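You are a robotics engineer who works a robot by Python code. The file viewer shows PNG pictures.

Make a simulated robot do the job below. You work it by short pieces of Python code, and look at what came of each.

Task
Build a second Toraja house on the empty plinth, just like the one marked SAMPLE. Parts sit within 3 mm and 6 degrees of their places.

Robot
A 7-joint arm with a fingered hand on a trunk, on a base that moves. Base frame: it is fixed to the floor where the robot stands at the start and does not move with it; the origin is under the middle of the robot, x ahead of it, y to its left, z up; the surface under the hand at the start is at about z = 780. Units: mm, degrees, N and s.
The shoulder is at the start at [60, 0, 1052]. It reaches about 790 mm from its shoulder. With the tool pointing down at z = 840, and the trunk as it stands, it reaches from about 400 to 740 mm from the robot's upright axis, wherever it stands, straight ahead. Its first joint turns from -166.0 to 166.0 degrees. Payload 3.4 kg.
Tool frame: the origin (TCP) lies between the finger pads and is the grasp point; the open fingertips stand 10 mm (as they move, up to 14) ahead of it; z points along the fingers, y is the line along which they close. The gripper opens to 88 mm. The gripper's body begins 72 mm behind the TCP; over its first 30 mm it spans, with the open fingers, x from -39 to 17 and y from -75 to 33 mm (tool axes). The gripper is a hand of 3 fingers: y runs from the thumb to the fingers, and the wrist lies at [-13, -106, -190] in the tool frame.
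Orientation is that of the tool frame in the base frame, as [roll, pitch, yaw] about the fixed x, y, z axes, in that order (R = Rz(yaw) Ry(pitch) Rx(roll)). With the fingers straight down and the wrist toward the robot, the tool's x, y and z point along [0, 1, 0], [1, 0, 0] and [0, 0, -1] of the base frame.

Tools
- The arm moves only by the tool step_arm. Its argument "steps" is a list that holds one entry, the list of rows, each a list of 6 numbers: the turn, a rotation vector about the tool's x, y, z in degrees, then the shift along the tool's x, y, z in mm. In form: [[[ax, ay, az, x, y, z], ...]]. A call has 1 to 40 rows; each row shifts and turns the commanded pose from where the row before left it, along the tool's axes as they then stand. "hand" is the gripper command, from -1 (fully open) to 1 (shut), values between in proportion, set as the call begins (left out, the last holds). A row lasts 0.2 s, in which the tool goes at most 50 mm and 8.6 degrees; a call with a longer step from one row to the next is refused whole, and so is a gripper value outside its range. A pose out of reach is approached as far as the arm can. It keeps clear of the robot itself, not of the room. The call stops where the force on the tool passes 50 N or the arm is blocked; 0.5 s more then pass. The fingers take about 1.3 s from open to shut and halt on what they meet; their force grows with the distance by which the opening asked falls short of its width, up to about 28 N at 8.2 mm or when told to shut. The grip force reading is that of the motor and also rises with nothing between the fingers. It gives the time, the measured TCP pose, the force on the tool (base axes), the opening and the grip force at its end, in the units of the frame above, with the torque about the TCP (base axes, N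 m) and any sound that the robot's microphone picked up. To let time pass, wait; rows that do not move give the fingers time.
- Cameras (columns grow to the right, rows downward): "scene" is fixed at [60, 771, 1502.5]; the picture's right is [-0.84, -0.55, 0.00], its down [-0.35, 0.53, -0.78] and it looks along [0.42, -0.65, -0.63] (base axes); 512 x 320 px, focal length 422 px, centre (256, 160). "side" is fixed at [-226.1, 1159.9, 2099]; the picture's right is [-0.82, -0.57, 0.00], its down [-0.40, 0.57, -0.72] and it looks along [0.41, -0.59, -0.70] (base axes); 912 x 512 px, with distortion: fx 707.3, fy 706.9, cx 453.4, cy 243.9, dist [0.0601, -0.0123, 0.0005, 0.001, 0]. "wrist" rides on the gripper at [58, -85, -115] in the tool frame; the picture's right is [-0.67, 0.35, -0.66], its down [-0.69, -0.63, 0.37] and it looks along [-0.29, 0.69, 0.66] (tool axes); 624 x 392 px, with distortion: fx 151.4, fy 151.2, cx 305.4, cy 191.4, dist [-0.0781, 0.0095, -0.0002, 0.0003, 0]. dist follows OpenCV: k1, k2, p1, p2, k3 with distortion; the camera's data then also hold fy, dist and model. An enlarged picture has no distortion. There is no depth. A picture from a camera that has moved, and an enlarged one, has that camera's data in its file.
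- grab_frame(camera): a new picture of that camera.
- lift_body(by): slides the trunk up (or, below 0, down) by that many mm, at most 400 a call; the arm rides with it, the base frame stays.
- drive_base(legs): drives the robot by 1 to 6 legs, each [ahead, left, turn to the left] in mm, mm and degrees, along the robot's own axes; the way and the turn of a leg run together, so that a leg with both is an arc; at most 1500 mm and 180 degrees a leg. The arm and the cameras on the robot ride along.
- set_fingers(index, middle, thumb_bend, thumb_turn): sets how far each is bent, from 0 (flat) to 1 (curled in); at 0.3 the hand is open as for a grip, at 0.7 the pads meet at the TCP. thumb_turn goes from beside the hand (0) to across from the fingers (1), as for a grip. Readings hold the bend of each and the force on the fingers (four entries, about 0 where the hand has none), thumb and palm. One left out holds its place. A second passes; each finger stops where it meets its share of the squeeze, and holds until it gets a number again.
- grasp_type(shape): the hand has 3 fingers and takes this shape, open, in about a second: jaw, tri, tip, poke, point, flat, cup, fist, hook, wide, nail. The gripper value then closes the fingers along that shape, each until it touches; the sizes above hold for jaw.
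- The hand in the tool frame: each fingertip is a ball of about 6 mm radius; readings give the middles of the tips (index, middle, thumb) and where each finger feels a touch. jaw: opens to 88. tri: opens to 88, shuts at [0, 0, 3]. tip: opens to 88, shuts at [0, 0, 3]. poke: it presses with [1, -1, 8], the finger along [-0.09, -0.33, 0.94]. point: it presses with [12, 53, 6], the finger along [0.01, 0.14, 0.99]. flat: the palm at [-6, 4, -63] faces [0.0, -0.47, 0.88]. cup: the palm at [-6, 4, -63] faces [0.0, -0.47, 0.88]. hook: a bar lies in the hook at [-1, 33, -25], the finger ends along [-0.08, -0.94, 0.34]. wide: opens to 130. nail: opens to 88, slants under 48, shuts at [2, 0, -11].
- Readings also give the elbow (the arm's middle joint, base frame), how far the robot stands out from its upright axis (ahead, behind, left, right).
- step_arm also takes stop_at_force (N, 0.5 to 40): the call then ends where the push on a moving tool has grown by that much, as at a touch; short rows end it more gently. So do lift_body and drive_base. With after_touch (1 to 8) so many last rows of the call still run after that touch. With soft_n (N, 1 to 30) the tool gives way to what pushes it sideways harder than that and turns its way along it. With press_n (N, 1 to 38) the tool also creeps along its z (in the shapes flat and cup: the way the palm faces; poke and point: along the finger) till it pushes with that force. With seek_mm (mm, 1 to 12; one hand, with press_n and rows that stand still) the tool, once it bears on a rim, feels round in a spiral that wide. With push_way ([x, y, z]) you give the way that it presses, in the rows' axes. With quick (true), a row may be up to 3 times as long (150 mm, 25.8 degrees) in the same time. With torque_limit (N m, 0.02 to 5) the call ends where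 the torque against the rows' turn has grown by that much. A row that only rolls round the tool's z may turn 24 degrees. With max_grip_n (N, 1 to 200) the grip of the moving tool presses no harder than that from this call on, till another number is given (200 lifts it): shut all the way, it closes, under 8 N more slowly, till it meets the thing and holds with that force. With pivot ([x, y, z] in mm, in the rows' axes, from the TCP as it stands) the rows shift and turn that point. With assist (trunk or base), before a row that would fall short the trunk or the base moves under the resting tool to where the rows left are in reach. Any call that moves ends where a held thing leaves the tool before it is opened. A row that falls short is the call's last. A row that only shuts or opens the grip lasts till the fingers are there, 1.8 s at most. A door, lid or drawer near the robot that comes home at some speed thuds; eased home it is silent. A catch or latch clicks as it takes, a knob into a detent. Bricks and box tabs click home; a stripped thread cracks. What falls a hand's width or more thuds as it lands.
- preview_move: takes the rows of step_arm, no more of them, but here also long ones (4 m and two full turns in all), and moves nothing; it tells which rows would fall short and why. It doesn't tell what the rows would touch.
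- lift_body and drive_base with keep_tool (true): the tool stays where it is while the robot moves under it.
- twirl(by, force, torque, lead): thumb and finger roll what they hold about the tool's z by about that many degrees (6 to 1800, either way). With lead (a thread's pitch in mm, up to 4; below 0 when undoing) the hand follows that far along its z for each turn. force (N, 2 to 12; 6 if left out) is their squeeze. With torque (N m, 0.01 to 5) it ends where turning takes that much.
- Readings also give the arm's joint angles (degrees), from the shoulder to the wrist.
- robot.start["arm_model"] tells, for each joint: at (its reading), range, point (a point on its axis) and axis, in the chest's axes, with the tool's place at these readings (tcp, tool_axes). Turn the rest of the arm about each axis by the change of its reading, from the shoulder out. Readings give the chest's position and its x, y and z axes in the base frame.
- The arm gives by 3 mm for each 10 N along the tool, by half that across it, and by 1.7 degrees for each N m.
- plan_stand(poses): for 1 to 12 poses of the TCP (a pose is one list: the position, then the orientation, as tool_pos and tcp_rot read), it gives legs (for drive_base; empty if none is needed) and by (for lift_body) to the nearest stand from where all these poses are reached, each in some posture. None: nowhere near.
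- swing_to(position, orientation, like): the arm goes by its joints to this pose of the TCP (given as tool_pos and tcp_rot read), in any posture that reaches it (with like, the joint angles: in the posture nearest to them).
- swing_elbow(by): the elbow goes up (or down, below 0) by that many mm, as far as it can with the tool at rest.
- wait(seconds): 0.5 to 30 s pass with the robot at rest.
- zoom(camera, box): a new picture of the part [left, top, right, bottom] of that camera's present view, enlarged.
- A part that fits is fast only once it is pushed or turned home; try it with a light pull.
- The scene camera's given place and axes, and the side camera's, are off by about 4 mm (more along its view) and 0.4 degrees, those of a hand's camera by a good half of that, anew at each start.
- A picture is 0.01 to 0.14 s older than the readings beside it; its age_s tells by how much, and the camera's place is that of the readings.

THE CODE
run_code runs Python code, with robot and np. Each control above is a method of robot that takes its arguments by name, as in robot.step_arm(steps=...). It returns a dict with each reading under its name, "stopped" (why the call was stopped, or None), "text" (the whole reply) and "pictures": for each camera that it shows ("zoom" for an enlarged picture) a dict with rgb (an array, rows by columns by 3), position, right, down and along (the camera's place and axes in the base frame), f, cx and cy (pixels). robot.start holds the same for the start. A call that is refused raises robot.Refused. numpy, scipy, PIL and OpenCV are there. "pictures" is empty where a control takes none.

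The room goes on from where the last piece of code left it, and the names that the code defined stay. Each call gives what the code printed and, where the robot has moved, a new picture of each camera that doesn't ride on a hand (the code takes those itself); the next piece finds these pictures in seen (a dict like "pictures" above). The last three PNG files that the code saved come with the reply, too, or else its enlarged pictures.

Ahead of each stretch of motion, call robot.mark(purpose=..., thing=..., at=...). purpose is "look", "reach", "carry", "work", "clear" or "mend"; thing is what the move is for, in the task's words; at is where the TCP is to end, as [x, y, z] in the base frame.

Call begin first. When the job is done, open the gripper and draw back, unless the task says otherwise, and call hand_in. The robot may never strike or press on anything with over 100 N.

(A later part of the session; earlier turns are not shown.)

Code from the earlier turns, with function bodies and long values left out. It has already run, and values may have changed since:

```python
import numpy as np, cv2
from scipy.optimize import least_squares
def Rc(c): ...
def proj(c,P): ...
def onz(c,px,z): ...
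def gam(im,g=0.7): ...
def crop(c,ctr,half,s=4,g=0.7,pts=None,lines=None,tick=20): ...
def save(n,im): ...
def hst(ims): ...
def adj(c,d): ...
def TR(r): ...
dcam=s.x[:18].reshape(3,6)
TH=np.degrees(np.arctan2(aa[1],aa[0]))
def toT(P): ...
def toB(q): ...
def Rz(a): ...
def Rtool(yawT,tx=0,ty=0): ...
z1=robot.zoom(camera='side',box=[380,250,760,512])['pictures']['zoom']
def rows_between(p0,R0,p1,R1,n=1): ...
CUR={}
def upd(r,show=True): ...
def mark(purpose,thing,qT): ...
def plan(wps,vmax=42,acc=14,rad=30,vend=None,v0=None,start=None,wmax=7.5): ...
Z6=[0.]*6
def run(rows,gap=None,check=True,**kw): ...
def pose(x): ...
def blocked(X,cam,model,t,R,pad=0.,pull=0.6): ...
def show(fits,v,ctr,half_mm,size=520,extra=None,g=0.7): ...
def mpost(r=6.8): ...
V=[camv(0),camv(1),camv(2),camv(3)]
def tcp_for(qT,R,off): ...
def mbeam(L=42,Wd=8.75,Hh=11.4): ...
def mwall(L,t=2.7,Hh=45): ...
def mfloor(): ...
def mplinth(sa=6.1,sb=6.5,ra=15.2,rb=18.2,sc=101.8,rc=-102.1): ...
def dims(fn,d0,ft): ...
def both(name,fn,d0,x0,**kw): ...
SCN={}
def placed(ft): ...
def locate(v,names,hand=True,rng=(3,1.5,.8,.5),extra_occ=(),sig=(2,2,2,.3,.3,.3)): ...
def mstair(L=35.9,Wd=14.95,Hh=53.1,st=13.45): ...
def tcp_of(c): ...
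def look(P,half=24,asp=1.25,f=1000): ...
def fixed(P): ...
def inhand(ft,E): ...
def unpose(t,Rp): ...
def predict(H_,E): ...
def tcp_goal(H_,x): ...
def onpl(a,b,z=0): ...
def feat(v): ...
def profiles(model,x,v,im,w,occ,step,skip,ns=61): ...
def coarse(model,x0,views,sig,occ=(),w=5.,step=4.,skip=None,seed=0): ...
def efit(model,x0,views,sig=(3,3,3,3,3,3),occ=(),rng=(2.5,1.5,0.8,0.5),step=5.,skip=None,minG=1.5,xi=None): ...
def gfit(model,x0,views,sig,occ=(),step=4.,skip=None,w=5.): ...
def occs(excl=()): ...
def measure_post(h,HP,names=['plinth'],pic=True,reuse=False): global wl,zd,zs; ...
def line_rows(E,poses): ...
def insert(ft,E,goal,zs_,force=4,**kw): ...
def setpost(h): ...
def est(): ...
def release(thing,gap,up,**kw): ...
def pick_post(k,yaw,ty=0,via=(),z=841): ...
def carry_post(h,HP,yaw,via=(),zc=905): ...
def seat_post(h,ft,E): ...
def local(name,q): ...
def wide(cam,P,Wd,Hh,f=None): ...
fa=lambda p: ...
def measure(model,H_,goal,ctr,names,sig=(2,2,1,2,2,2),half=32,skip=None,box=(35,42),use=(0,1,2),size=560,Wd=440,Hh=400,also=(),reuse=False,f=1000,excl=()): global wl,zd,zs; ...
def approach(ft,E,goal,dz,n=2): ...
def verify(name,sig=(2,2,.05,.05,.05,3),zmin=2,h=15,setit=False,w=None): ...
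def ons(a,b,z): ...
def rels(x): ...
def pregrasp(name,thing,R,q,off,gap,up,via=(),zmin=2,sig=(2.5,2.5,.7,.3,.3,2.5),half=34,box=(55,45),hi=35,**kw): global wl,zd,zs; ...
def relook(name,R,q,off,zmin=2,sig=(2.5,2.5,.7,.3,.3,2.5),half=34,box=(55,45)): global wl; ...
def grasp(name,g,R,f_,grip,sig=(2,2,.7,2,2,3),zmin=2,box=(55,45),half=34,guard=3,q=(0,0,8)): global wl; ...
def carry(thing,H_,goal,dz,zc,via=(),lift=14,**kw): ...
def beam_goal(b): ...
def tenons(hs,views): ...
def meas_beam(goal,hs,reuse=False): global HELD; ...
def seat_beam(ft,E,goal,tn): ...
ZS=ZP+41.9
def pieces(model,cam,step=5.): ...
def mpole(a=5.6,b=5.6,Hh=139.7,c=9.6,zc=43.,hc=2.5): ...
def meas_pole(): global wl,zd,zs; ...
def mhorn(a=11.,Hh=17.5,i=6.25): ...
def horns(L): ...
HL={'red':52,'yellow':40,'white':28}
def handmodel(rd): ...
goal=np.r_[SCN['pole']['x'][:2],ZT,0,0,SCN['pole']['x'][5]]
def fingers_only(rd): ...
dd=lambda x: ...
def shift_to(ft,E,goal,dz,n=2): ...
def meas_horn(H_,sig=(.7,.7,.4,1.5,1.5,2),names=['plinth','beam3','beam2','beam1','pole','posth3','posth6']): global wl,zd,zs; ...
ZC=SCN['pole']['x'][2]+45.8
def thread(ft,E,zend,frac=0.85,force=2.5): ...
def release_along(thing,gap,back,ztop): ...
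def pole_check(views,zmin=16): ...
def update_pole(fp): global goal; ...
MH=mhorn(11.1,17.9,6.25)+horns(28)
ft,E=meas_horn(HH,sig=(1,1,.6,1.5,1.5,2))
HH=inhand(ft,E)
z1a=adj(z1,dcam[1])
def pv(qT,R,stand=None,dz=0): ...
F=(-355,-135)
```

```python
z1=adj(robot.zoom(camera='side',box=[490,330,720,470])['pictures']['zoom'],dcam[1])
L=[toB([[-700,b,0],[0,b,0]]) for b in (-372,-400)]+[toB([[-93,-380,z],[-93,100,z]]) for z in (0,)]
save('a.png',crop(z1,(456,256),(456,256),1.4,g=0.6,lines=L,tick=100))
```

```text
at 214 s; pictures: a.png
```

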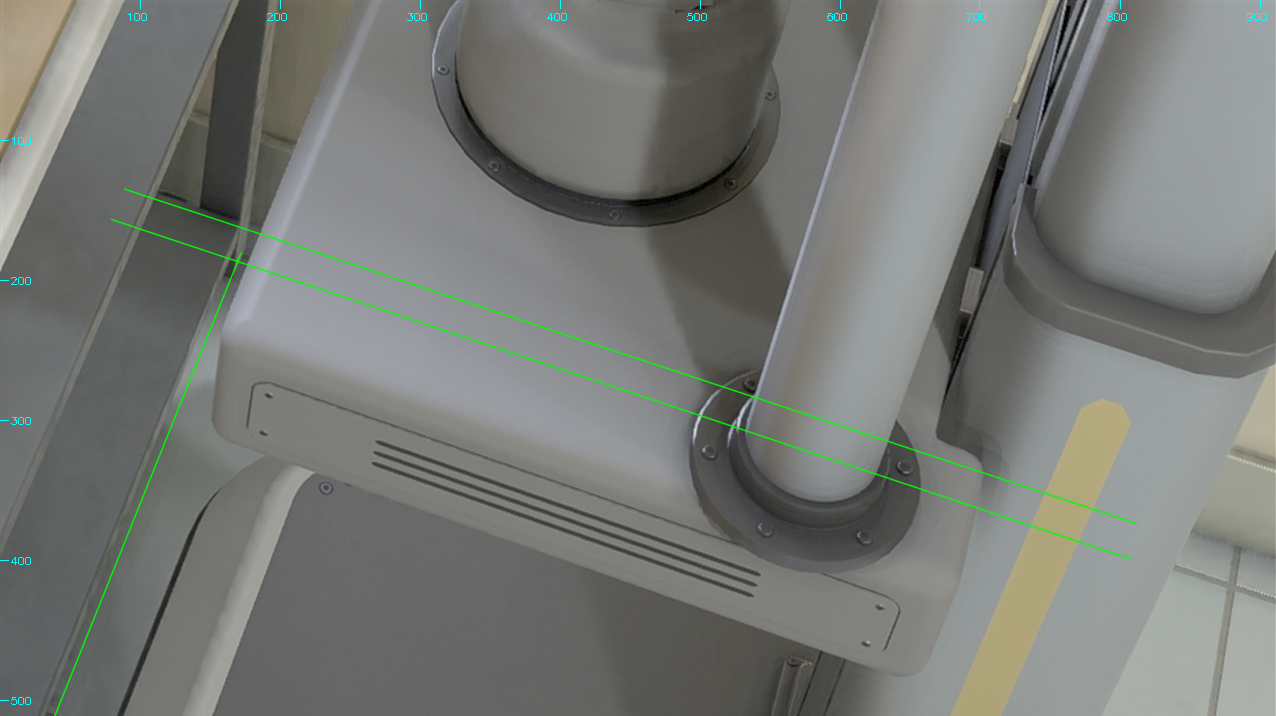

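```python
mark('reach','floor',[375.5,-127,817])
r=upd(robot.drive_base(legs=[[39,-202,0]])); print(r['robot x, y, heading'],toT(r['robot x, y, heading'][:2]+[0]),r['stands out'])
assert r['stopped'] is None
r=upd(robot.lift_body(by=-50))
def mfloor(pa=41.7,pb=75.4,ph=7.3,ra=33.,rb=71.1,rh=14.7,ia=28.7,ib=66.9,ba=22.,bb=61.,bh=23.7):
    return [('box',(0,0,ph/2),(pa,pb,ph/2),'top'),('box',(0,0,(ph+rh)/2),(ra,rb,(rh-ph)/2),'top'),('hole',(0,0,(ph+rh)/2),(ia,ib,(rh-ph)/2)),('box',(0,0,(bh+rh)/2),(ba,bb,(bh-rh)/2),'top'),('ring',(0,0,bh),4.8)]
d0=[41.7,75.4,7.3,33,71.1,14.7,28.7,66.9,22,61,23.7]; x0=np.array([375.5,-126.7,794.4,0,0,1.3])
skf=lambda p:(p[:,2]<2)|((np.abs(p[:,0])<24)&(np.abs(p[:,1])<63)&(p[:,2]<20))
for it in range(3):
    ft=efit(mfloor(*d0),x0,V,sig=(1,1,.05,.05,.05,1),rng=(1.2,.7,.5),skip=skf); d0,x0=dims(mfloor,d0,ft)
print(d0,x0,ft['txt']); MF=mfloor(*d0); SCN['floor']=dict(x=x0,model=MF); DF=d0
zs=wide('scene',[0,80,880],520,560); zd=wide('side',[0,80,880],520,560); fp=pole_check([zs,zd])
save('a.png',hst([show([ft],V[0],toB(x0[:3]+[0,0,10]),(85,62),size=800),gam(zs['rgb'])]))
```

```text
t=215.7 T=[  25.37 -100.42  975.2 ] yaw=-90.1 rot=[179.6, -14.5, 12.6] F=[-0.4, -0.4, 0.0] gap=33.8 ff=[0.0, 0.1, 0.0, 0.0, 0.0, 0.1] q=[-10.7, -6.5, 16.7, 122.3, -38.8, 75.2, 136.1] stop=None
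[90.3, -36.1, 12.4] [-357.22 -135.61    0.  ] [426.0, 275.0, 262.0, 270.0]
t=216.8 T=[ 26.06 -99.65 926.4 ] yaw=-90.1 rot=[179.6, -14.5, 12.6] F=[-0.1, 0.2, 0.8] gap=33.8 ff=[0.0, 0.0, 0.0, 0.1, 0.0, 0.1] q=[-10.9, -6.6, 16.7, 122.2, -38.8, 75.3, 136.1] stop=None
[41.89 75.72  7.11 33.06 71.8  14.32 28.57 67.46 22.62 61.29 23.85] [ 375.47 -126.94  794.22    0.08   -0.24    1.28] [n=312 in=0.80 med=0.10] [n=345 in=0.78 med=0.11] [n=331 in=0.64 med=0.15] [n=264 in=0.48 med=0.33]
pole [ 0.16 -0.    0.01 -0.07 -0.1  -0.62] top [-0.07  0.17  0.02] [n=32 in=0.91 med=0.09] [n=32 in=0.81 med=0.14]
at 217 s; pictures: scene, side, a.png
```

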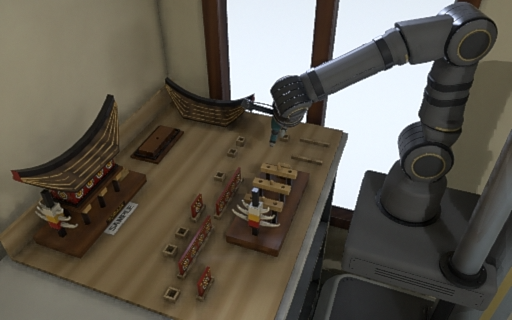

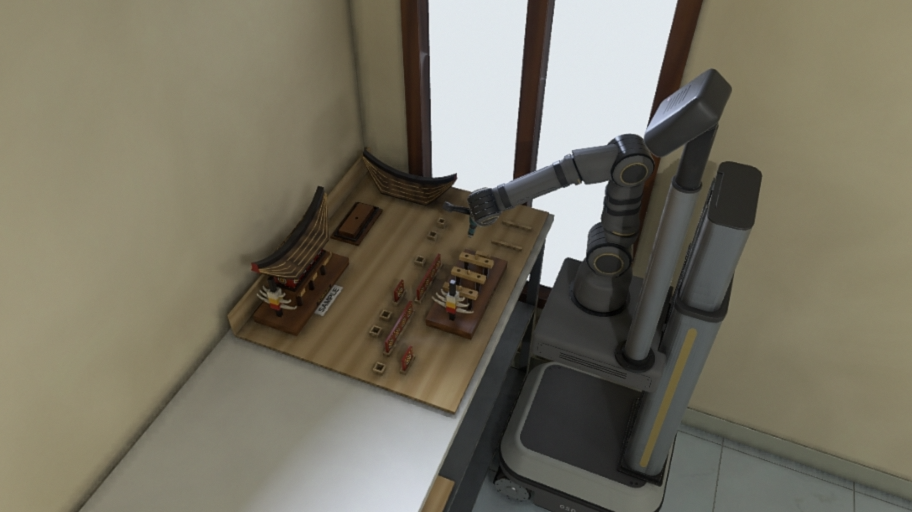

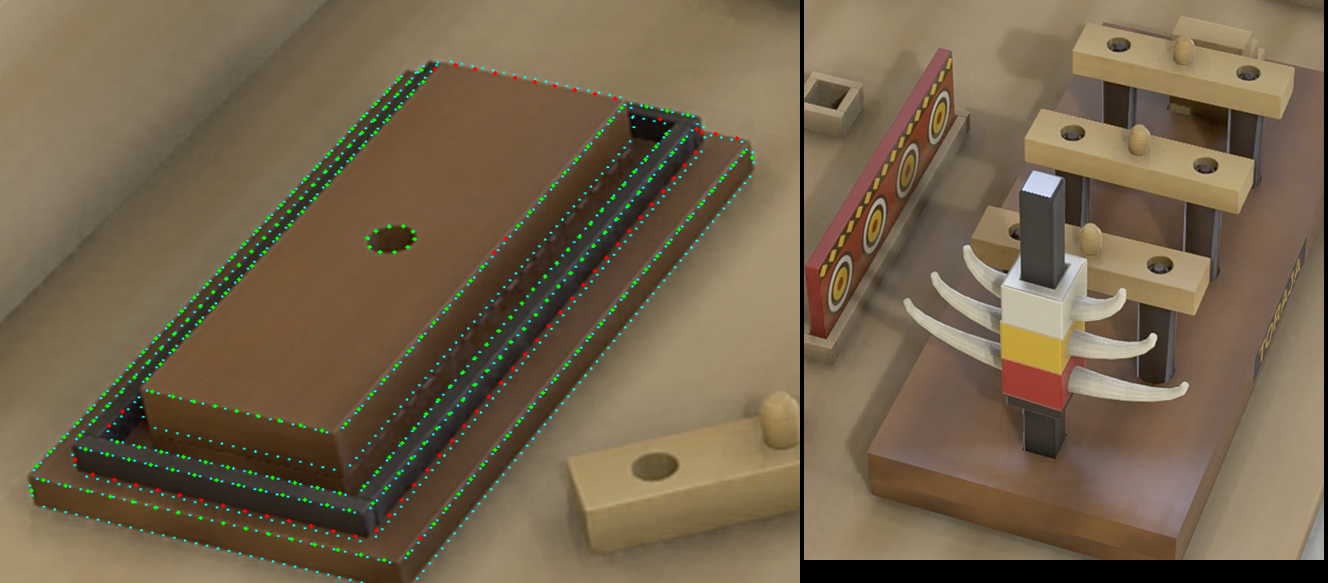

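```python
R=Rtool(1.3,-1.5); q=[0,0,20.2]; off=(-1.5,0.5,2.8); g=tcp_for(local('floor',q),R,off); mark('reach','floor',g)
run(plan([([250,-120,905],None),(g+[0,0,48],R),(g+[0,0,20],R)],start=est(),rad=[60,25]),gap=55)
wl=look(local('floor',[0,5,10]),half=36,f=950,asp=1.5); zs=wide('scene',local('floor',[0,0,15]),460,340)
f_=gfit(MF,SCN['floor']['x'],[wl],sig=(2.5,2.5,.7,.3,.3,1),occ=[handmodel(CUR)],skip=skf); print(f_['x']-SCN['floor']['x'],f_['sd'],f_['txt'],CUR['fingertips'])
save('a.png',show([f_],wl,toB(local('floor',[0,5,10])),(100,70),size=1300))
```

```text
t=221.2 T=[ 375.77 -125.55  835.7 ] yaw=1.3 rot=[178.4, 0.0, 103.9] F=[0.5, -0.4, -0.4] gap=53.3 ff=[0.1, 0.0, 0.1, 0.0, 0.1, 0.0] q=[9.9, 66.4, 31.2, 33.7, -33.3, 45.8, 7.7] stop=None
[ 1.33  0.16  0.31 -0.01  0.21 -0.21] [0.05 0.02 0.07 0.07 0.06 0.04] [n=307 in=0.70 med=0.13] [[5.6, 33.3, 3.6], [-8.8, 33.1, 2.8], [0.0, -33.8, 2.1]]
at 221 s; pictures: scene, side, a.png
```

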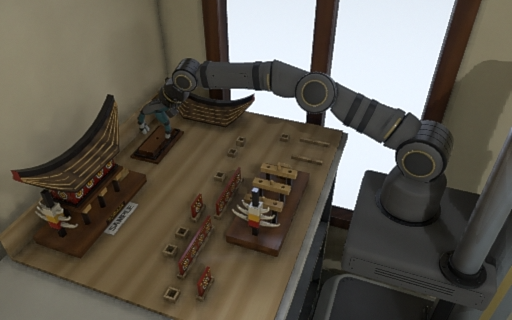

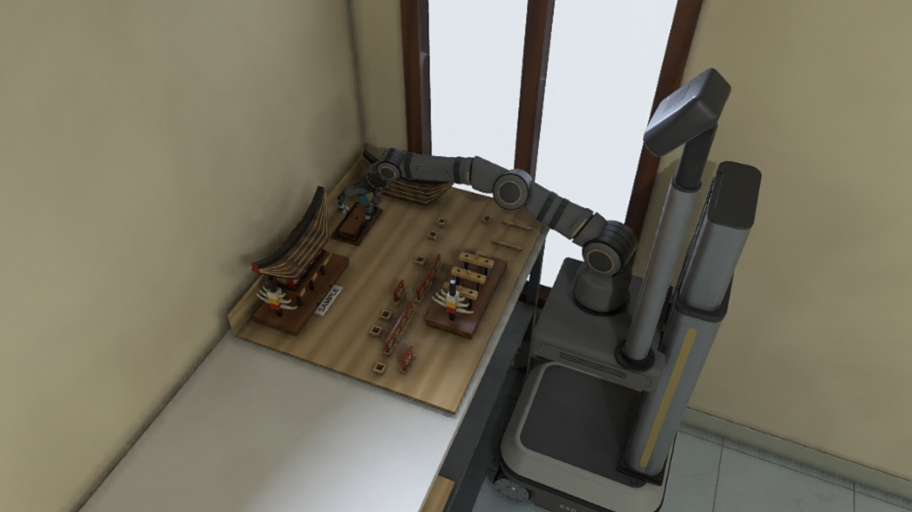

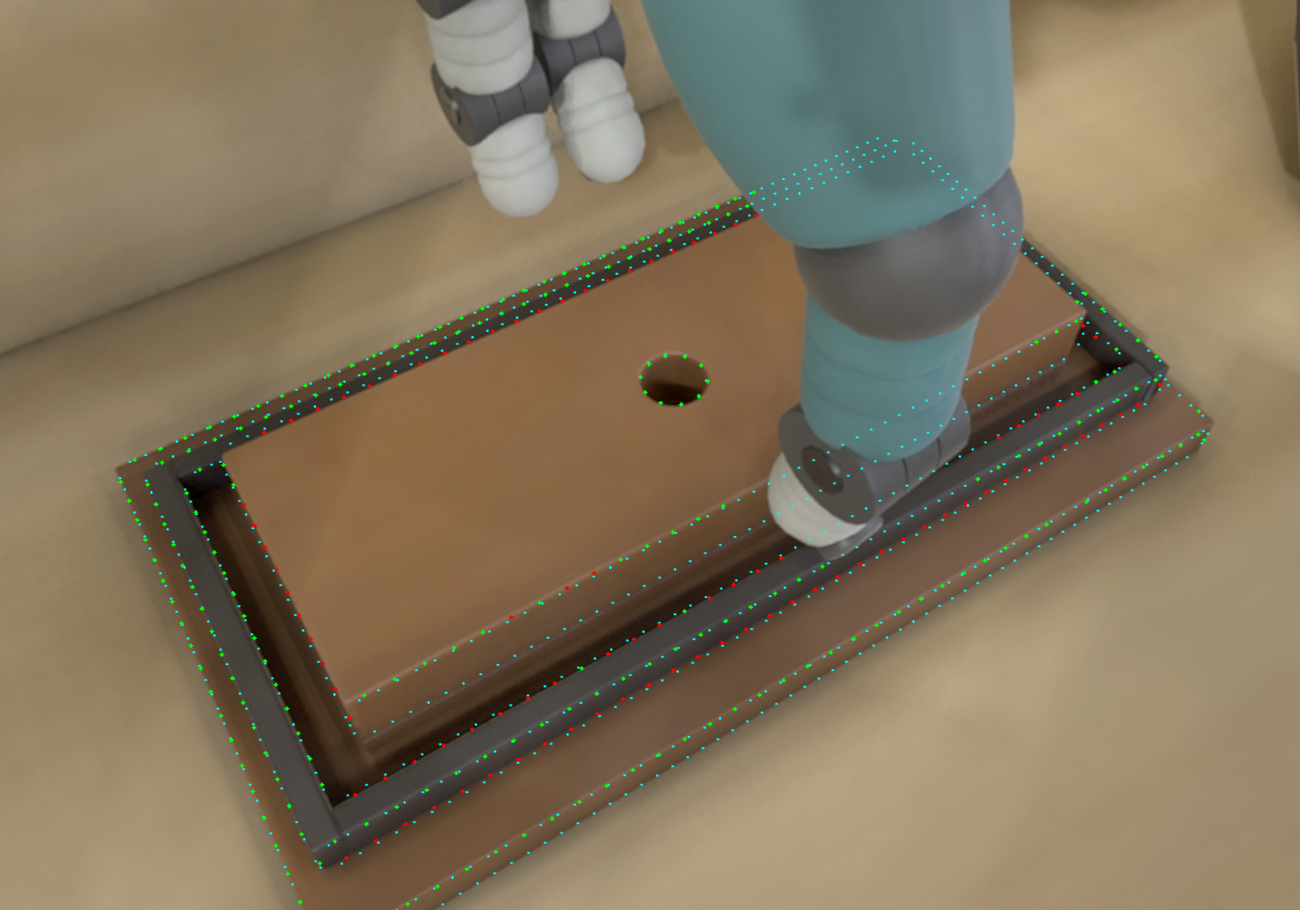

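```python
def skf(p):
    a,b,z=np.abs(p[:,0]),np.abs(p[:,1]),p[:,2]
    return (z<2)|((a<24)&(b<63)&(z<22.5))|((a<35)&(b<73)&(z<13.5))
d0=DF.copy(); x0=SCN['floor']['x'].copy()
for it in range(3):
    f_=efit(mfloor(*d0),f_['x'],[wl],sig=(2.5,2.5,.7,.3,.3,1),occ=[handmodel(CUR)],skip=skf,rng=(.8,.5))
    t0_,R0_=pose(x0); t1_,R1_=pose(f_['x']); dR=R0_@R1_.T; w2=dict(wl); w2['position']=t0_+dR@(wl['position']-t1_); w2['right'],w2['down'],w2['along']=Rc(wl)@dR.T
    ft=efit(mfloor(*d0),x0,[V[0],V[1],V[2],w2],sig=(1,1,.05,.05,.05,1),rng=(.9,.6),skip=skf,occ=[handmodel(CUR)] if False else []); d0,x0=dims(mfloor,d0,ft); print(d0,x0,ft['txt'])
DF=d0; MF=mfloor(*d0); SCN['floor']=dict(x=x0,model=MF)
f_=efit(MF,f_['x'],[wl],sig=(2.5,2.5,.7,.3,.3,1),occ=[handmodel(CUR)],skip=skf,rng=(.8,.5)); print(f_['x']-x0,f_['txt'])
t,Rp=pose(f_['x']); R2=Rz(f_['x'][5]-1.3)@R; g=tcp_for(toT(t+Rp@np.array([0,0,18.3])),R2,off); print(g,g-toT(TR(CUR)[0]))
r=run(plan([(g,R2)],start=TR(CUR),vmax=4.5,acc=2,v0=4,vend=1.5),stop_at_force=2.0); print(r.get('touch'))
```

```text
[41.9  75.74  7.12 33.08 71.92 14.32 28.65 67.45 22.36 61.21 23.67] [ 375.46 -126.96  794.21    0.08   -0.22    1.27] [n=269 in=0.85 med=0.09] [n=302 in=0.91 med=0.09] [n=301 in=0.78 med=0.13] [n=242 in=0.76 med=0.11]
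[41.9  75.74  7.13 33.08 71.93 14.33 28.66 67.46 22.33 61.19 23.65] [ 375.45 -126.95  794.21    0.09   -0.21    1.27] [n=269 in=0.94 med=0.07] [n=302 in=0.91 med=0.08] [n=301 in=0.69 med=0.16] [n=242 in=0.95 med=0.09]
[41.9  75.74  7.14 33.09 71.93 14.34 28.66 67.46 22.34 61.17 23.65] [ 375.45 -126.94  794.2     0.09   -0.21    1.27] [n=269 in=0.94 med=0.07] [n=302 in=0.91 med=0.08] [n=301 in=0.69 med=0.16] [n=242 in=0.95 med=0.09]
[ 1.29  0.11  0.32  0.01  0.23 -0.2 ] [n=217 in=0.99 med=0.09]
[ 376.15 -125.37  815.61] [  0.38   0.18 -20.09]
t=222.7 T=[ 375.77 -125.55  816.5 ] yaw=1.3 rot=[178.4, 0.0, 103.9] F=[0.6, -0.4, -0.5] gap=53.3 ff=[0.0, 0.1, 0.0, 0.0, 0.1, 0.0] q=[10.1, 67.4, 30.4, 35.4, -33.5, 43.1, 8.4] stop=None
None
at 223 s; pictures: scene, side
```

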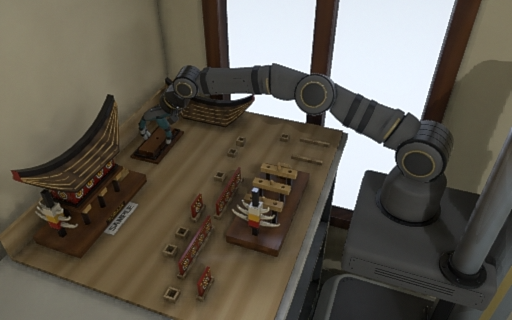

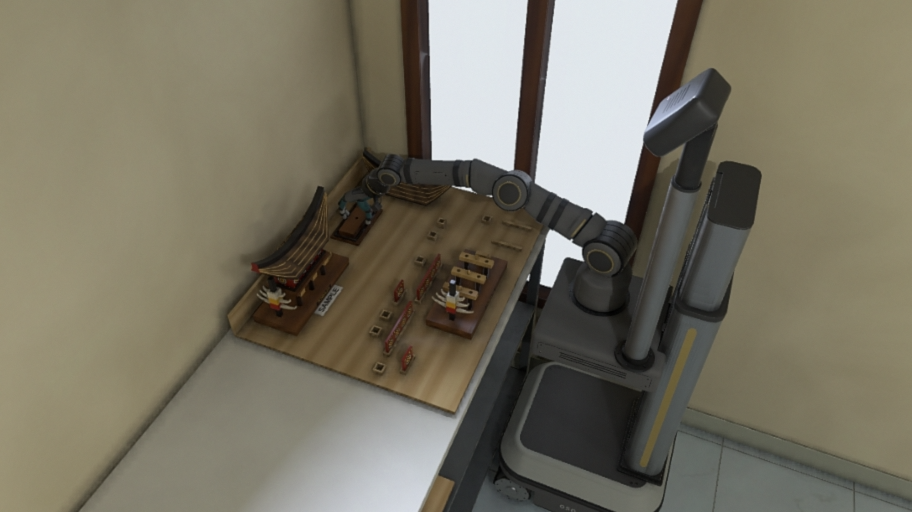

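```python
r=run([Z6],gap=0,max_grip_n=18); print(r['fingertips'],r.get('touch'))
wl=look(local('floor',[0,5,10]),half=36,f=950,asp=1.5)
f2=gfit(MF,f_['x'],[wl],sig=(2,2,.7,1,1,2),occ=[handmodel(CUR)],skip=skf); print(f2['x']-f_['x'],f2['txt'])
HF=inhand(f2,TR(CUR)); print(HF[0]); t,Rp=pose(f2['x']); p,Rr=TR(CUR); print('touch on part',(p+np.array(r['touch'])@Rr.T-t)@Rp)
save('a.png',show([f2],wl,toB(local('floor',[0,0,15])),(60,45),size=700))
```

```text
t=224.1 T=[ 375.33 -125.25  816.8 ] yaw=1.4 rot=[178.6, 0.0, 104.0] F=[0.5, 0.9, 1.6] gap=37.3 ff=[10.8, 6.3, 0.0, 0.1, 17.4, 0.0] q=[10.1, 67.4, 30.4, 35.4, -33.4, 43.2, 8.4] stop=None
[[4.5, 25.2, 3.3], [-10.3, 24.9, 3.5], [-0.7, -26.6, 3.2]] [[5.2, 21.3, 3.3], [-8.4, 21.6, 3.5], [-0.6, -23.1, 2.9]]
[-2.06 -0.66 -0.07  0.2  -0.01 -0.17] [n=237 in=0.95 med=0.07]
[-2.22 -1.24 22.32]
touch on part [[ 22.01   7.7   19.53]
 [ 22.42  -5.9   19.41]
 [-22.34   1.55  18.87]]
at 224 s; pictures: scene, side, a.png
```

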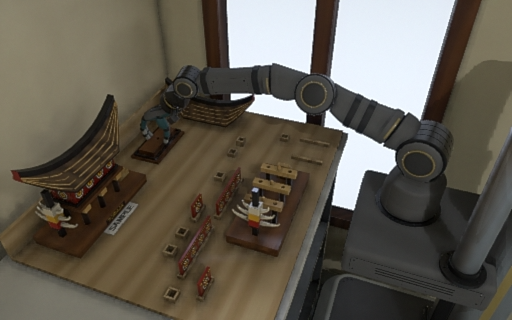

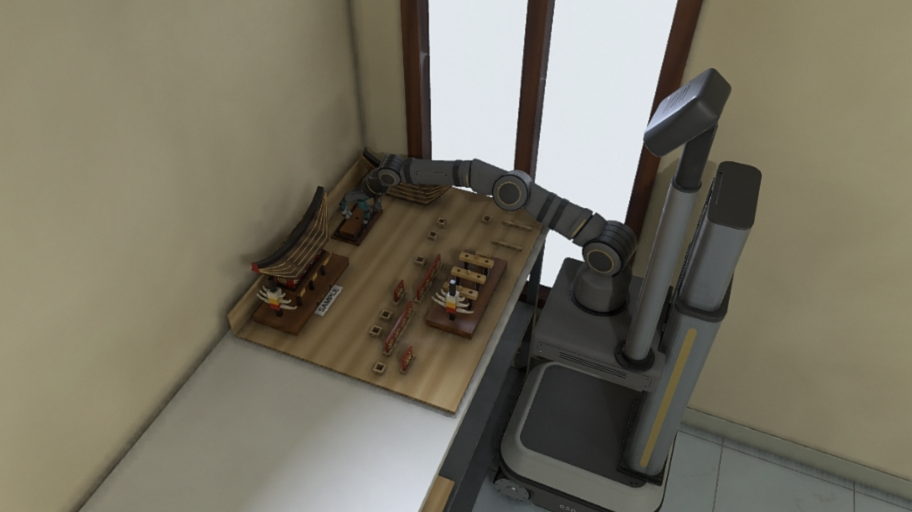

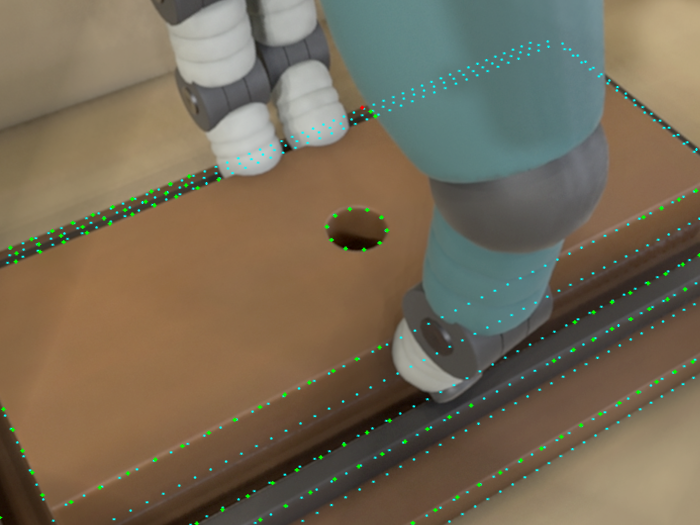

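```python
pegs=np.array([SCN[n]['x'][:2] for n in ('beam1','beam2','beam3')]); print(pegs)
ZF=ZS+11.35; goal=np.r_[pegs.mean(0),ZF,0,0,0.3]; del SCN['floor']
E=TR(CUR); p=toT(E[0]); gq,gR=tcp_goal(HF,goal+[0,0,15.5,0,0,0]); mark('carry','floor',gq-[0,0,15.5])
rows=plan([(p+[-2,0,18],E[1]),([300,-120,900],None),([110,-45,932],None),(np.r_[gq[:2]+[0,-3],934],gR),(gq,gR)],start=E,rad=[10,50,50,16],vmax=36,acc=9)
r=run(rows); assert r['stopped'] is None
def meas_floor():
    global wl,zs,zd
    w=look([0,25,870],half=42,f=850,asp=1.4); x0=predict(HF,TR(CUR)); wl=locate(w,['plinth','red','yellow','white','pole','posth6','posth5','beam3','beam2','L1','S1'],extra_occ=[(MF,)+pose(x0)+(3.,)]); E=tcp_of(wl); x0=predict(HF,E)
    zs=wide('scene',[0,0,890],560,520); zd=wide('side',[0,0,890],560,520)
    ft=gfit(MF,x0,[wl,zs,zd],sig=(1.5,1.5,1,1.5,1.5,1.5),occ=occs(),skip=skf,step=5); print('pred',x0-goal,'\nfit',ft['x']-goal,ft['sd'],ft['txt'])
    save('a.png',hst([show([ft,SCN['beam3'],SCN['white']],wl,toB([0,20,885]),(85,65),size=760),show([ft,SCN['beam3']],zs,toB([0,10,885]),(70,70),size=620)])); return ft,E
ft,E=meas_floor()
```

```text
[[  0.63 -54.9 ]
 [  0.19  -0.15]
 [ -0.24  55.04]]
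t=228.5 T=[  0.81   3.88 910.7 ] yaw=0.7 rot=[178.3, 0.3, 103.3] F=[1.6, -0.6, -1.0] gap=35.9 ff=[11.2, 6.4, 0.0, 0.0, 17.8, 0.0] q=[17.0, -32.1, 41.1, 138.4, 9.3, 30.9, 18.9] stop=None
locate n 105 in 0.71 d [ 0.72  0.11  0.26  0.08 -0.07  0.08] sd [0.11 0.16 0.15 0.04 0.03 0.03]
pred [ 1.08  1.76 15.49  0.07 -0.38 -0.02] 
fit [-0.68  2.62 13.86  1.25  0.    0.89] [0.02 0.02 0.04 0.03 0.04 0.02] [n=200 in=0.78 med=0.18] [n=201 in=0.71 med=0.18] [n=190 in=0.62 med=0.23]
at 228 s; pictures: scene, side, a.png
```

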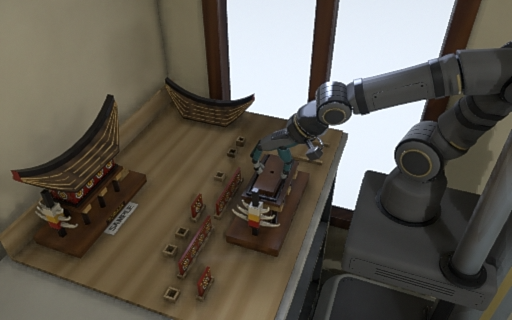

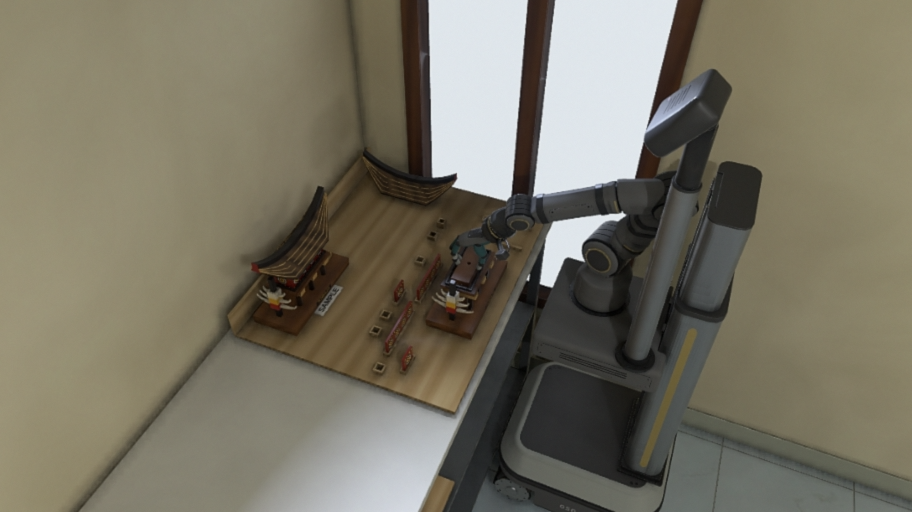

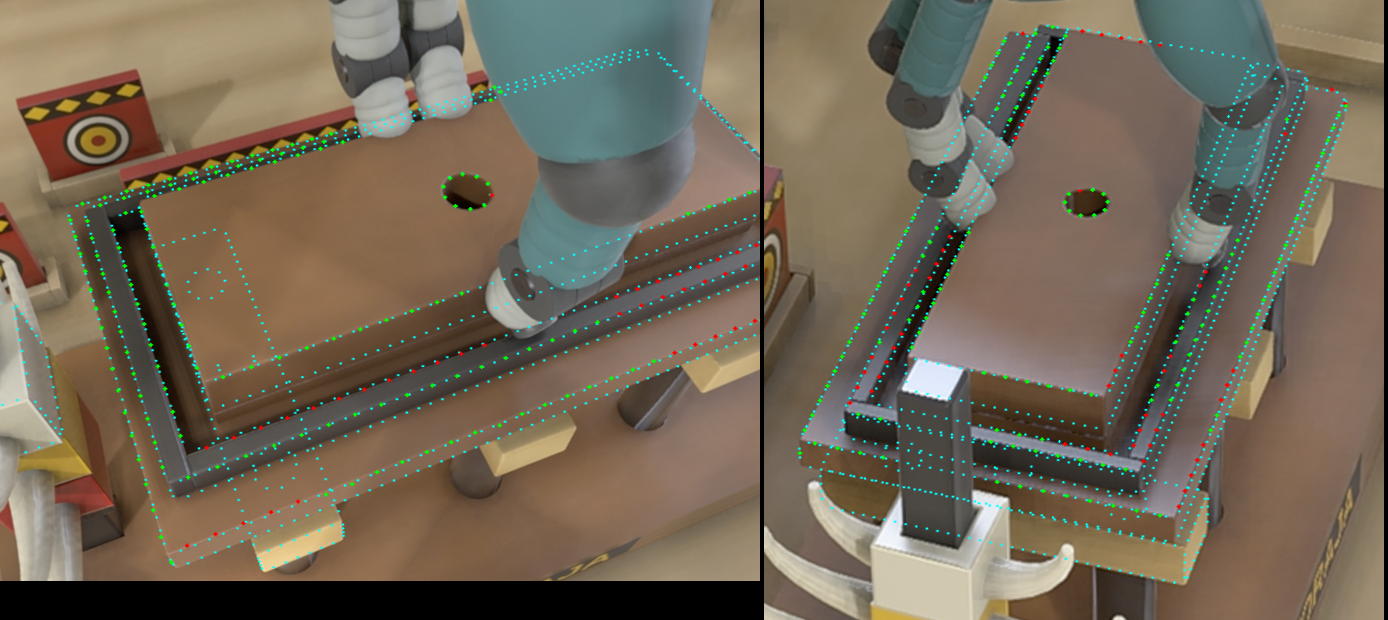

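```python
HF=insert(ft,E,goal,ZF+np.array([13,11.8,10,7.5,4.5,1.5,-1,-2.5]),force=5)
ft,E=meas_floor()
```

```text
t=230.8 T=[  1.77   1.31 896.9 ] yaw=-0.4 rot=[178.3, 1.4, 102.2] F=[-0.3, 0.3, 2.1] gap=35.9 ff=[11.6, 6.2, 0.0, 0.0, 19.4, 0.1] q=[19.7, -31.4, 44.9, 139.4, 7.7, 29.0, 21.6] stop=stopped in row 8: the force on the tool changed by as much as was asked; the commanded pose now lies on the row's line, as far along as the tool got
part z ~ 873.3
locate n 116 in 0.73 d [-0.6   1.42  1.06 -0.14 -0.02 -0.14] sd [0.11 0.15 0.18 0.04 0.03 0.03]
pred [-1.21  0.4   0.95 -0.04  0.08 -0.43] 
fit [ 0.12 -0.15  1.22  0.21  0.39 -0.15] [0.02 0.02 0.04 0.03 0.04 0.02] [n=188 in=0.77 med=0.15] [n=188 in=0.66 med=0.19] [n=169 in=0.54 med=0.28]
at 231 s; pictures: scene, side, a.png
```

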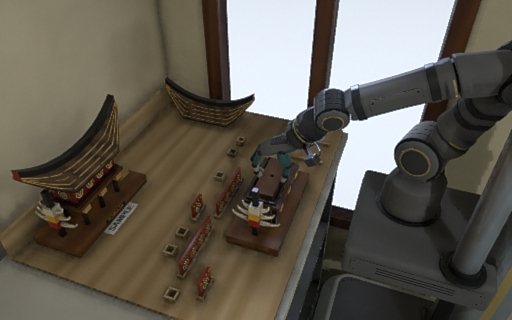

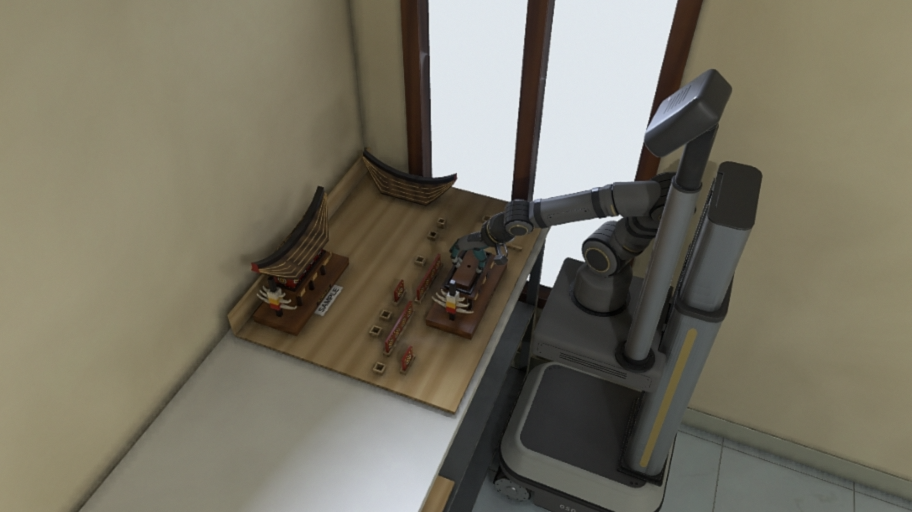

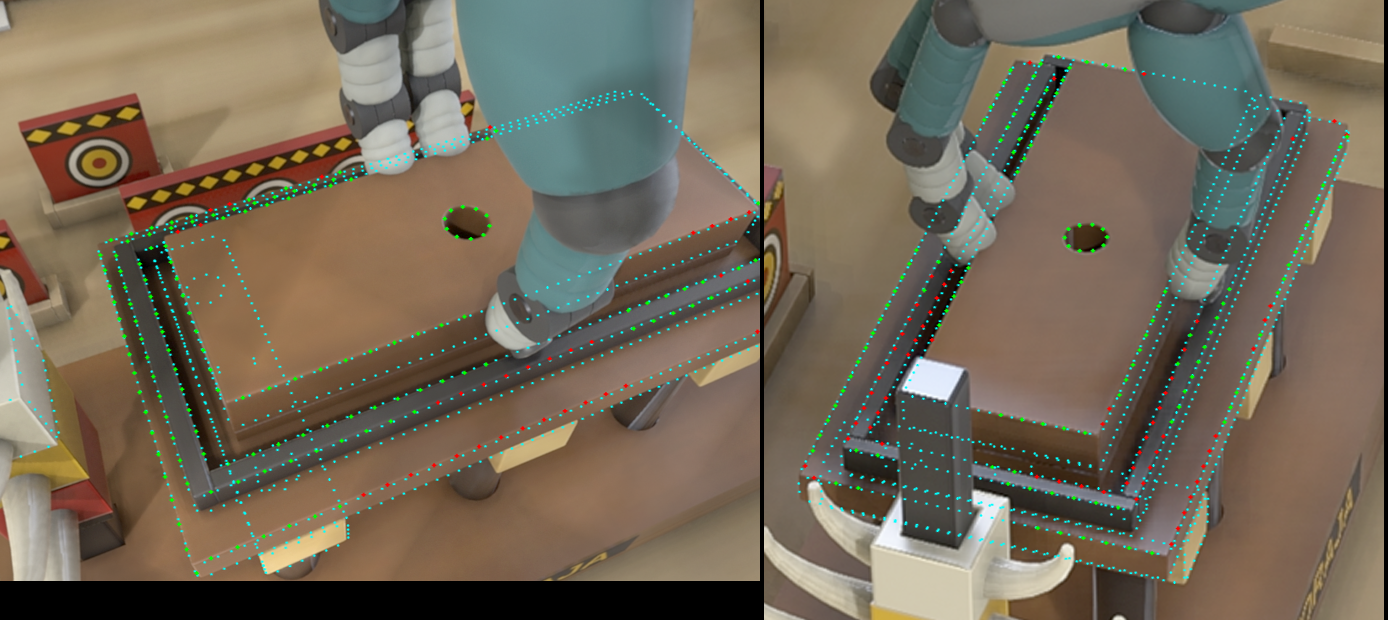

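```python
release('floor',54,22); SCN['floor']=dict(x=ft['x'].copy(),model=MF)
def mwall(L,t=2.8,Hh=44.9): return [('box',(0,0,Hh/2),(t,L,Hh/2),'top')]
for n,L in (('L1',67.),('L2',67.),('S1',21.5),('S2',21.5)): SCN[n]['model']=mwall(L)
R=Rtool(0); QW=[0,0,36.5]; OW=(-1.5,-0.5,2.8)
g,R,f_=pregrasp('L1','long wall',R,QW,OW,22,22,via=[([60,1,925],None)],zmin=14,half=36,box=(85,55),hi=45,sig=(2.5,2.5,.7,.3,.3,1))
def floor_fit(views,sig=(1,1,1,.5,.5,1),extra=()):
    f=gfit(MF,SCN['floor']['x'],views,sig=sig,occ=occs(['floor'])+list(extra),skip=skf,step=5,w=3); print('floor',f['x'],f['txt']); return f
zs=wide('scene',[0,0,890],560,520); zd=wide('side',[0,0,890],560,520); ff_=floor_fit([zs,zd],sig=(1,1,.3,.5,.5,1))
save('b.png',gam(zs['rgb']))
```

```text
t=232.9 T=[  0.51   1.18 919.2 ] yaw=-0.4 rot=[178.3, 1.4, 102.2] F=[-0.5, -0.4, -0.1] gap=52.7 ff=[0.0, 0.1, 0.0, 0.0, 0.0, 0.1] q=[18.1, -32.9, 41.8, 136.8, 8.0, 33.5, 20.1] stop=None
t=234.7 T=[105.08   2.22 855.7 ] yaw=0.1 rot=[-180.0, 0.2, 102.7] F=[0.4, 0.0, 0.5] gap=22.2 ff=[0.0, 0.0, 0.1, 0.1, 0.0, 0.0] q=[39.0, 10.0, 65.0, 122.3, -53.9, 28.2, 65.7] stop=None
L1 by reading [ 1.14  0.6   0.69 -0.1  -0.23 -0.07] [0.22 0.09 0.33 0.19 0.27 0.14] [n=47 in=1.00 med=0.07]
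to go [  1.25   0.34 -21.09] [[4.9, 17.2, 3.0], [-10.0, 17.3, 3.0], [0.2, -17.4, 3.3]]
floor [ -0.31  -0.2  873.87   0.2    0.61  -0.65] [n=264 in=0.65 med=0.20] [n=260 in=0.63 med=0.24]
at 235 s; pictures: scene, side, a.png, b.png
```

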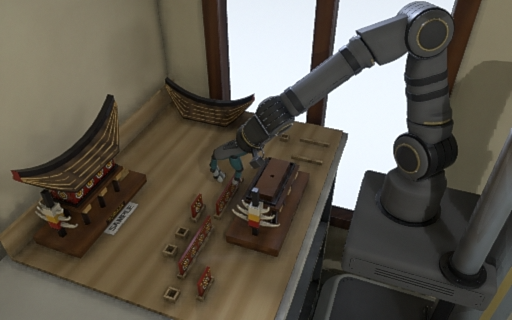

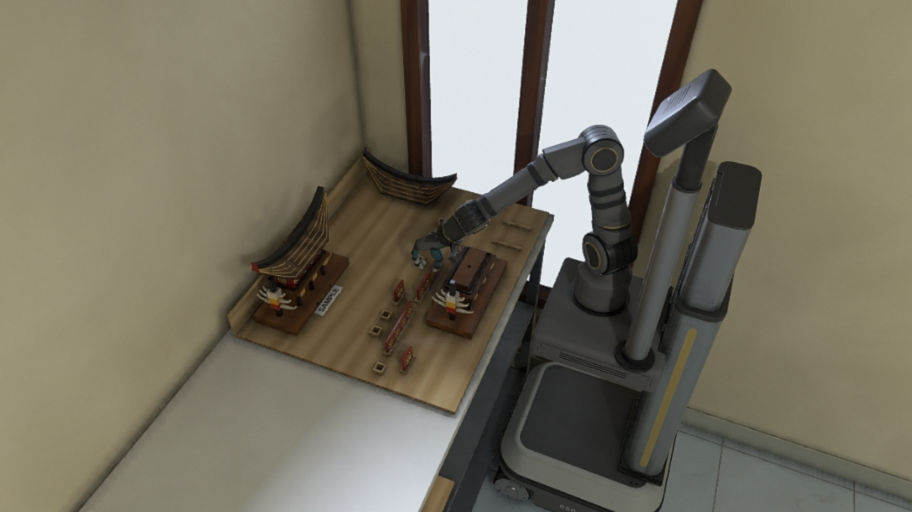

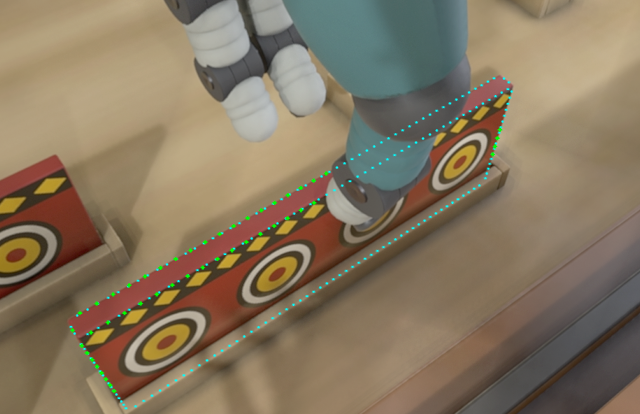

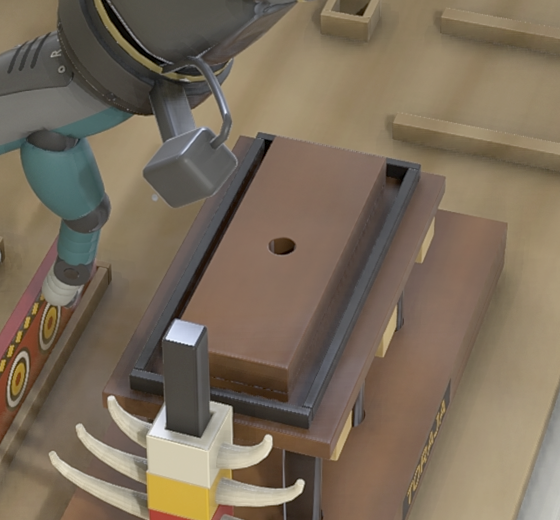

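```python
SCN['floor']['x']=np.r_[ff_['x'][:3],0,0,ff_['x'][5]]
HW=grasp('L1',g,R,f_,13,zmin=14,box=(85,55),half=36,q=(0,0,30),sig=(1.5,1.5,.7,1,3,1.5))
```

```text
t=236.1 T=[107.75   2.23 833.8 ] yaw=-0.0 rot=[-179.9, 0.2, 102.6] F=[0.7, 0.3, 0.1] gap=22.3 ff=[0.0, 0.0, 0.0, 0.1, 0.0, 0.0] q=[32.8, 13.8, 59.2, 123.4, -64.1, 27.7, 74.8] stop=None
t=237.8 T=[107.88   1.9  833.6 ] yaw=0.1 rot=[-179.9, 0.2, 102.7] F=[0.1, 0.2, 0.8] gap=2.9 ff=[7.5, 4.6, 0.0, 0.0, 12.3, 0.0] q=[32.8, 13.8, 59.1, 123.4, -64.2, 27.6, 74.8] stop=None
[[5.5, 6.7, 3.3], [-8.3, 7.4, 2.5], [0.1, -5.9, 1.9]] [[5.1, 3.3, 2.2], [-8.8, 3.1, 3.1], [0.2, -2.3, 3.1]]
held [ 2.46 -0.23 -0.15  0.28  1.47 -0.29] [0.38 0.1  0.38 0.23 0.59 0.21] [n=42 in=1.00 med=0.02]
in hand [-0.93  0.66 38.44]
at 238 s; pictures: scene, side, a.png
```

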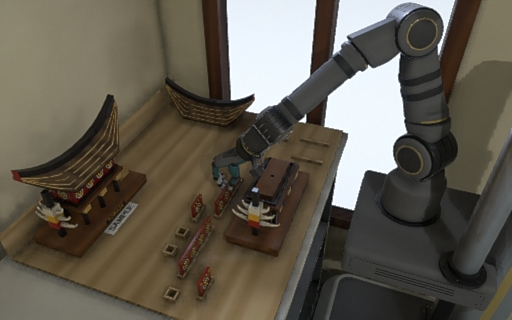

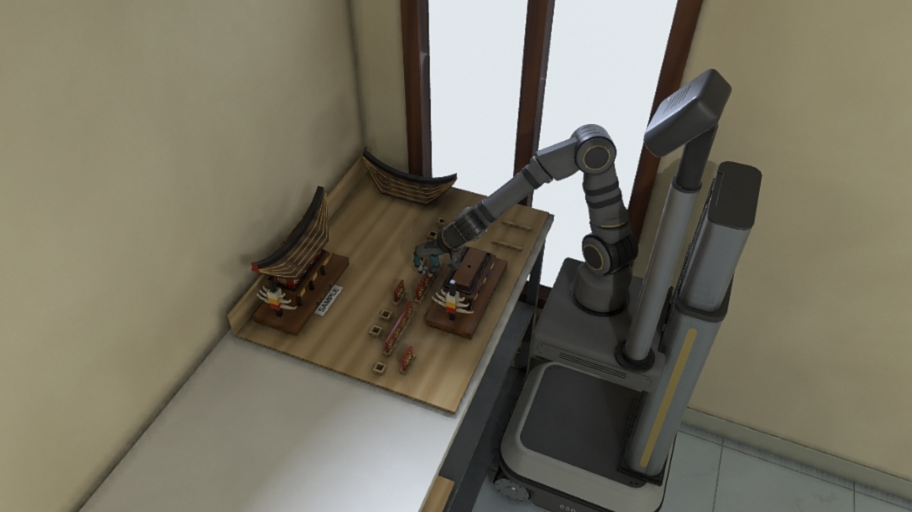

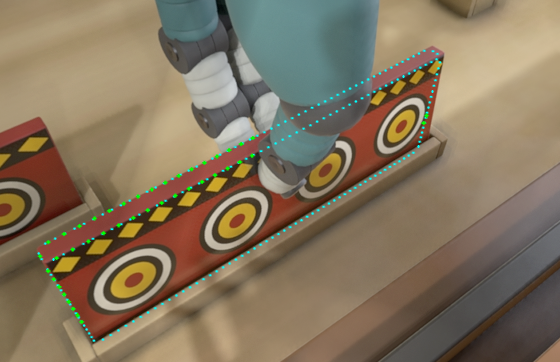

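```python
def wall_goal(a,b,yaw): return np.r_[local('floor',[a,b,7.14]),0,0,SCN['floor']['x'][5]+yaw]
def skw(p): return np.zeros(len(p),bool)
def meas_wall(H_,MW,abz,sig=(2,2,.8,1.5,3,1.5),names=('plinth','red','yellow','white','pole'),box=(85,60),ctr=None,wsel=None):
    """fits floor and held wall in the same pictures; gives the wall in the floor's axes"""
    global wl,zs,zd,goal
    c0=local('floor',[abz[0]*0.6,abz[1]*0.8+8,30]) if ctr is None else ctr
    w=look(c0,half=40,f=900,asp=1.4); x0=predict(H_,TR(CUR)); held=(MW,)+pose(x0)+(3.,)
    global skf
    wl=locate2(w,[n for n in names if n in SCN],held); E=tcp_of(wl); x0=predict(H_,E)
    zs=wide('scene',[0,0,900],560,560); zd=wide('side',[0,0,900],560,560); held=(MW,)+pose(x0)+(3.,)
    f=gfit(MF,SCN['floor']['x'],[wl,zs,zd],sig=(.7,.7,.15,.1,.1,.7),occ=occs(['floor'])+[held],skip=skf,step=5,w=2.5); print('floor',f['x'],f['txt']); SCN['floor']['x']=np.r_[f['x'][:3],0,0,f['x'][5]]
    goal=wall_goal(*abz); ft=gfit(MW,x0,[wl,zs,zd],sig=sig,occ=occs(),step=4,skip=wsel); d_=lambda x:np.r_[x[:5]-goal[:5],(x[5]-goal[5]+90)%180-90]
    print('pred',d_(x0),'\nwall-goal',d_(ft['x']),ft['sd'],ft['txt'])
    save('a.png',hst([show([ft,f],wl,toB(c0),box,size=800),show([ft,f],zs,toB([0,5,900]),(62,72),size=640)])); return ft,E
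def locate2(v,names,held,rng=(2.5,1.2,.7,.5),sig=(2,2,2,.3,.3,.3)):
    tot=np.zeros(6); c=v; sig=np.array(sig); im=feat(v); names=list(names)+['floor']
    for w in rng:
        Ms=[]
        for n in names:
            ft=SCN[n]; t,R=pose(ft['x']); sk=skf if n=='floor' else (lambda p:(p[:,2]<-1)|(np.abs(p[:,0])>50)|(np.abs(p[:,1])>125)) if n=='plinth' else (lambda p:p[:,2]<(24 if n=='pole' else 2 if n in HL else 18))
            cc=dict(c,_f=(c['rgb'],im))
            try: f_=efit(ft['model'],ft['x'],[cc],sig=[1e-4]*6,occ=occs([n])+[held],rng=(w,),skip=sk)
            except ValueError: continue
            for m in f_['M']: Ms.append((m[1]@R.T+t,m[2],m[3],m[4]))
        X,Q,N,Kk=[np.concatenate([m[i] for m in Ms]) for i in range(4)]; sc=max(0.15,w*0.25)
        def f(d):
            r=((proj(adj(v,d),X)-Q)*N).sum(1)/Kk/sc; return np.r_[np.sign(r)*np.sqrt(np.log1p(r*r))*sc/0.2,d/sig]
        tot=least_squares(f,tot).x; c=adj(v,tot)
    r=((proj(c,X)-Q)*N).sum(1)/Kk; print('locate n',len(r),'in %.2f'%np.mean(np.abs(r)<.3),tot); c['d']=tot; return c
ff=CUR['finger forces']; assert min(ff[0],ff[1])>1
MW=SCN['L1']['model']; del SCN['L1']; ABZ=(25.5,0,0); goal=wall_goal(*ABZ)
carry('long wall',HW,goal+[1.5,0,0,0,0,0],20,955,lift=20)
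ft,E=meas_wall(HW,MW,ABZ)
```

```text
t=240.0 T=[ 24.11   0.81 939.6 ] yaw=-0.1 rot=[179.0, 0.3, 102.5] F=[-0.2, 0.1, -0.5] gap=3.0 ff=[7.7, 4.1, 0.0, 0.1, 11.9, 0.1] q=[25.9, -30.2, 44.2, 130.2, 12.9, 36.1, 13.1] stop=None
locate n 216 in 0.74 [-2.23  2.13 -0.55 -0.32 -0.78 -0.31]
floor [ -0.27  -0.11 873.97   0.25   0.35  -0.68] [n=180 in=0.67 med=0.16] [n=162 in=0.62 med=0.17] [n=169 in=0.57 med=0.26]
pred [ 0.01  0.87 21.11 -0.32 -0.62 -0.16] 
wall-goal [-1.23 -0.3  20.04  1.31  2.22 -0.27] [0.04 0.06 0.09 0.08 0.05 0.03] [n=80 in=0.79 med=0.14] [n=79 in=0.81 med=0.14] [n=81 in=0.79 med=0.15]
at 240 s; pictures: scene, side, a.png
```

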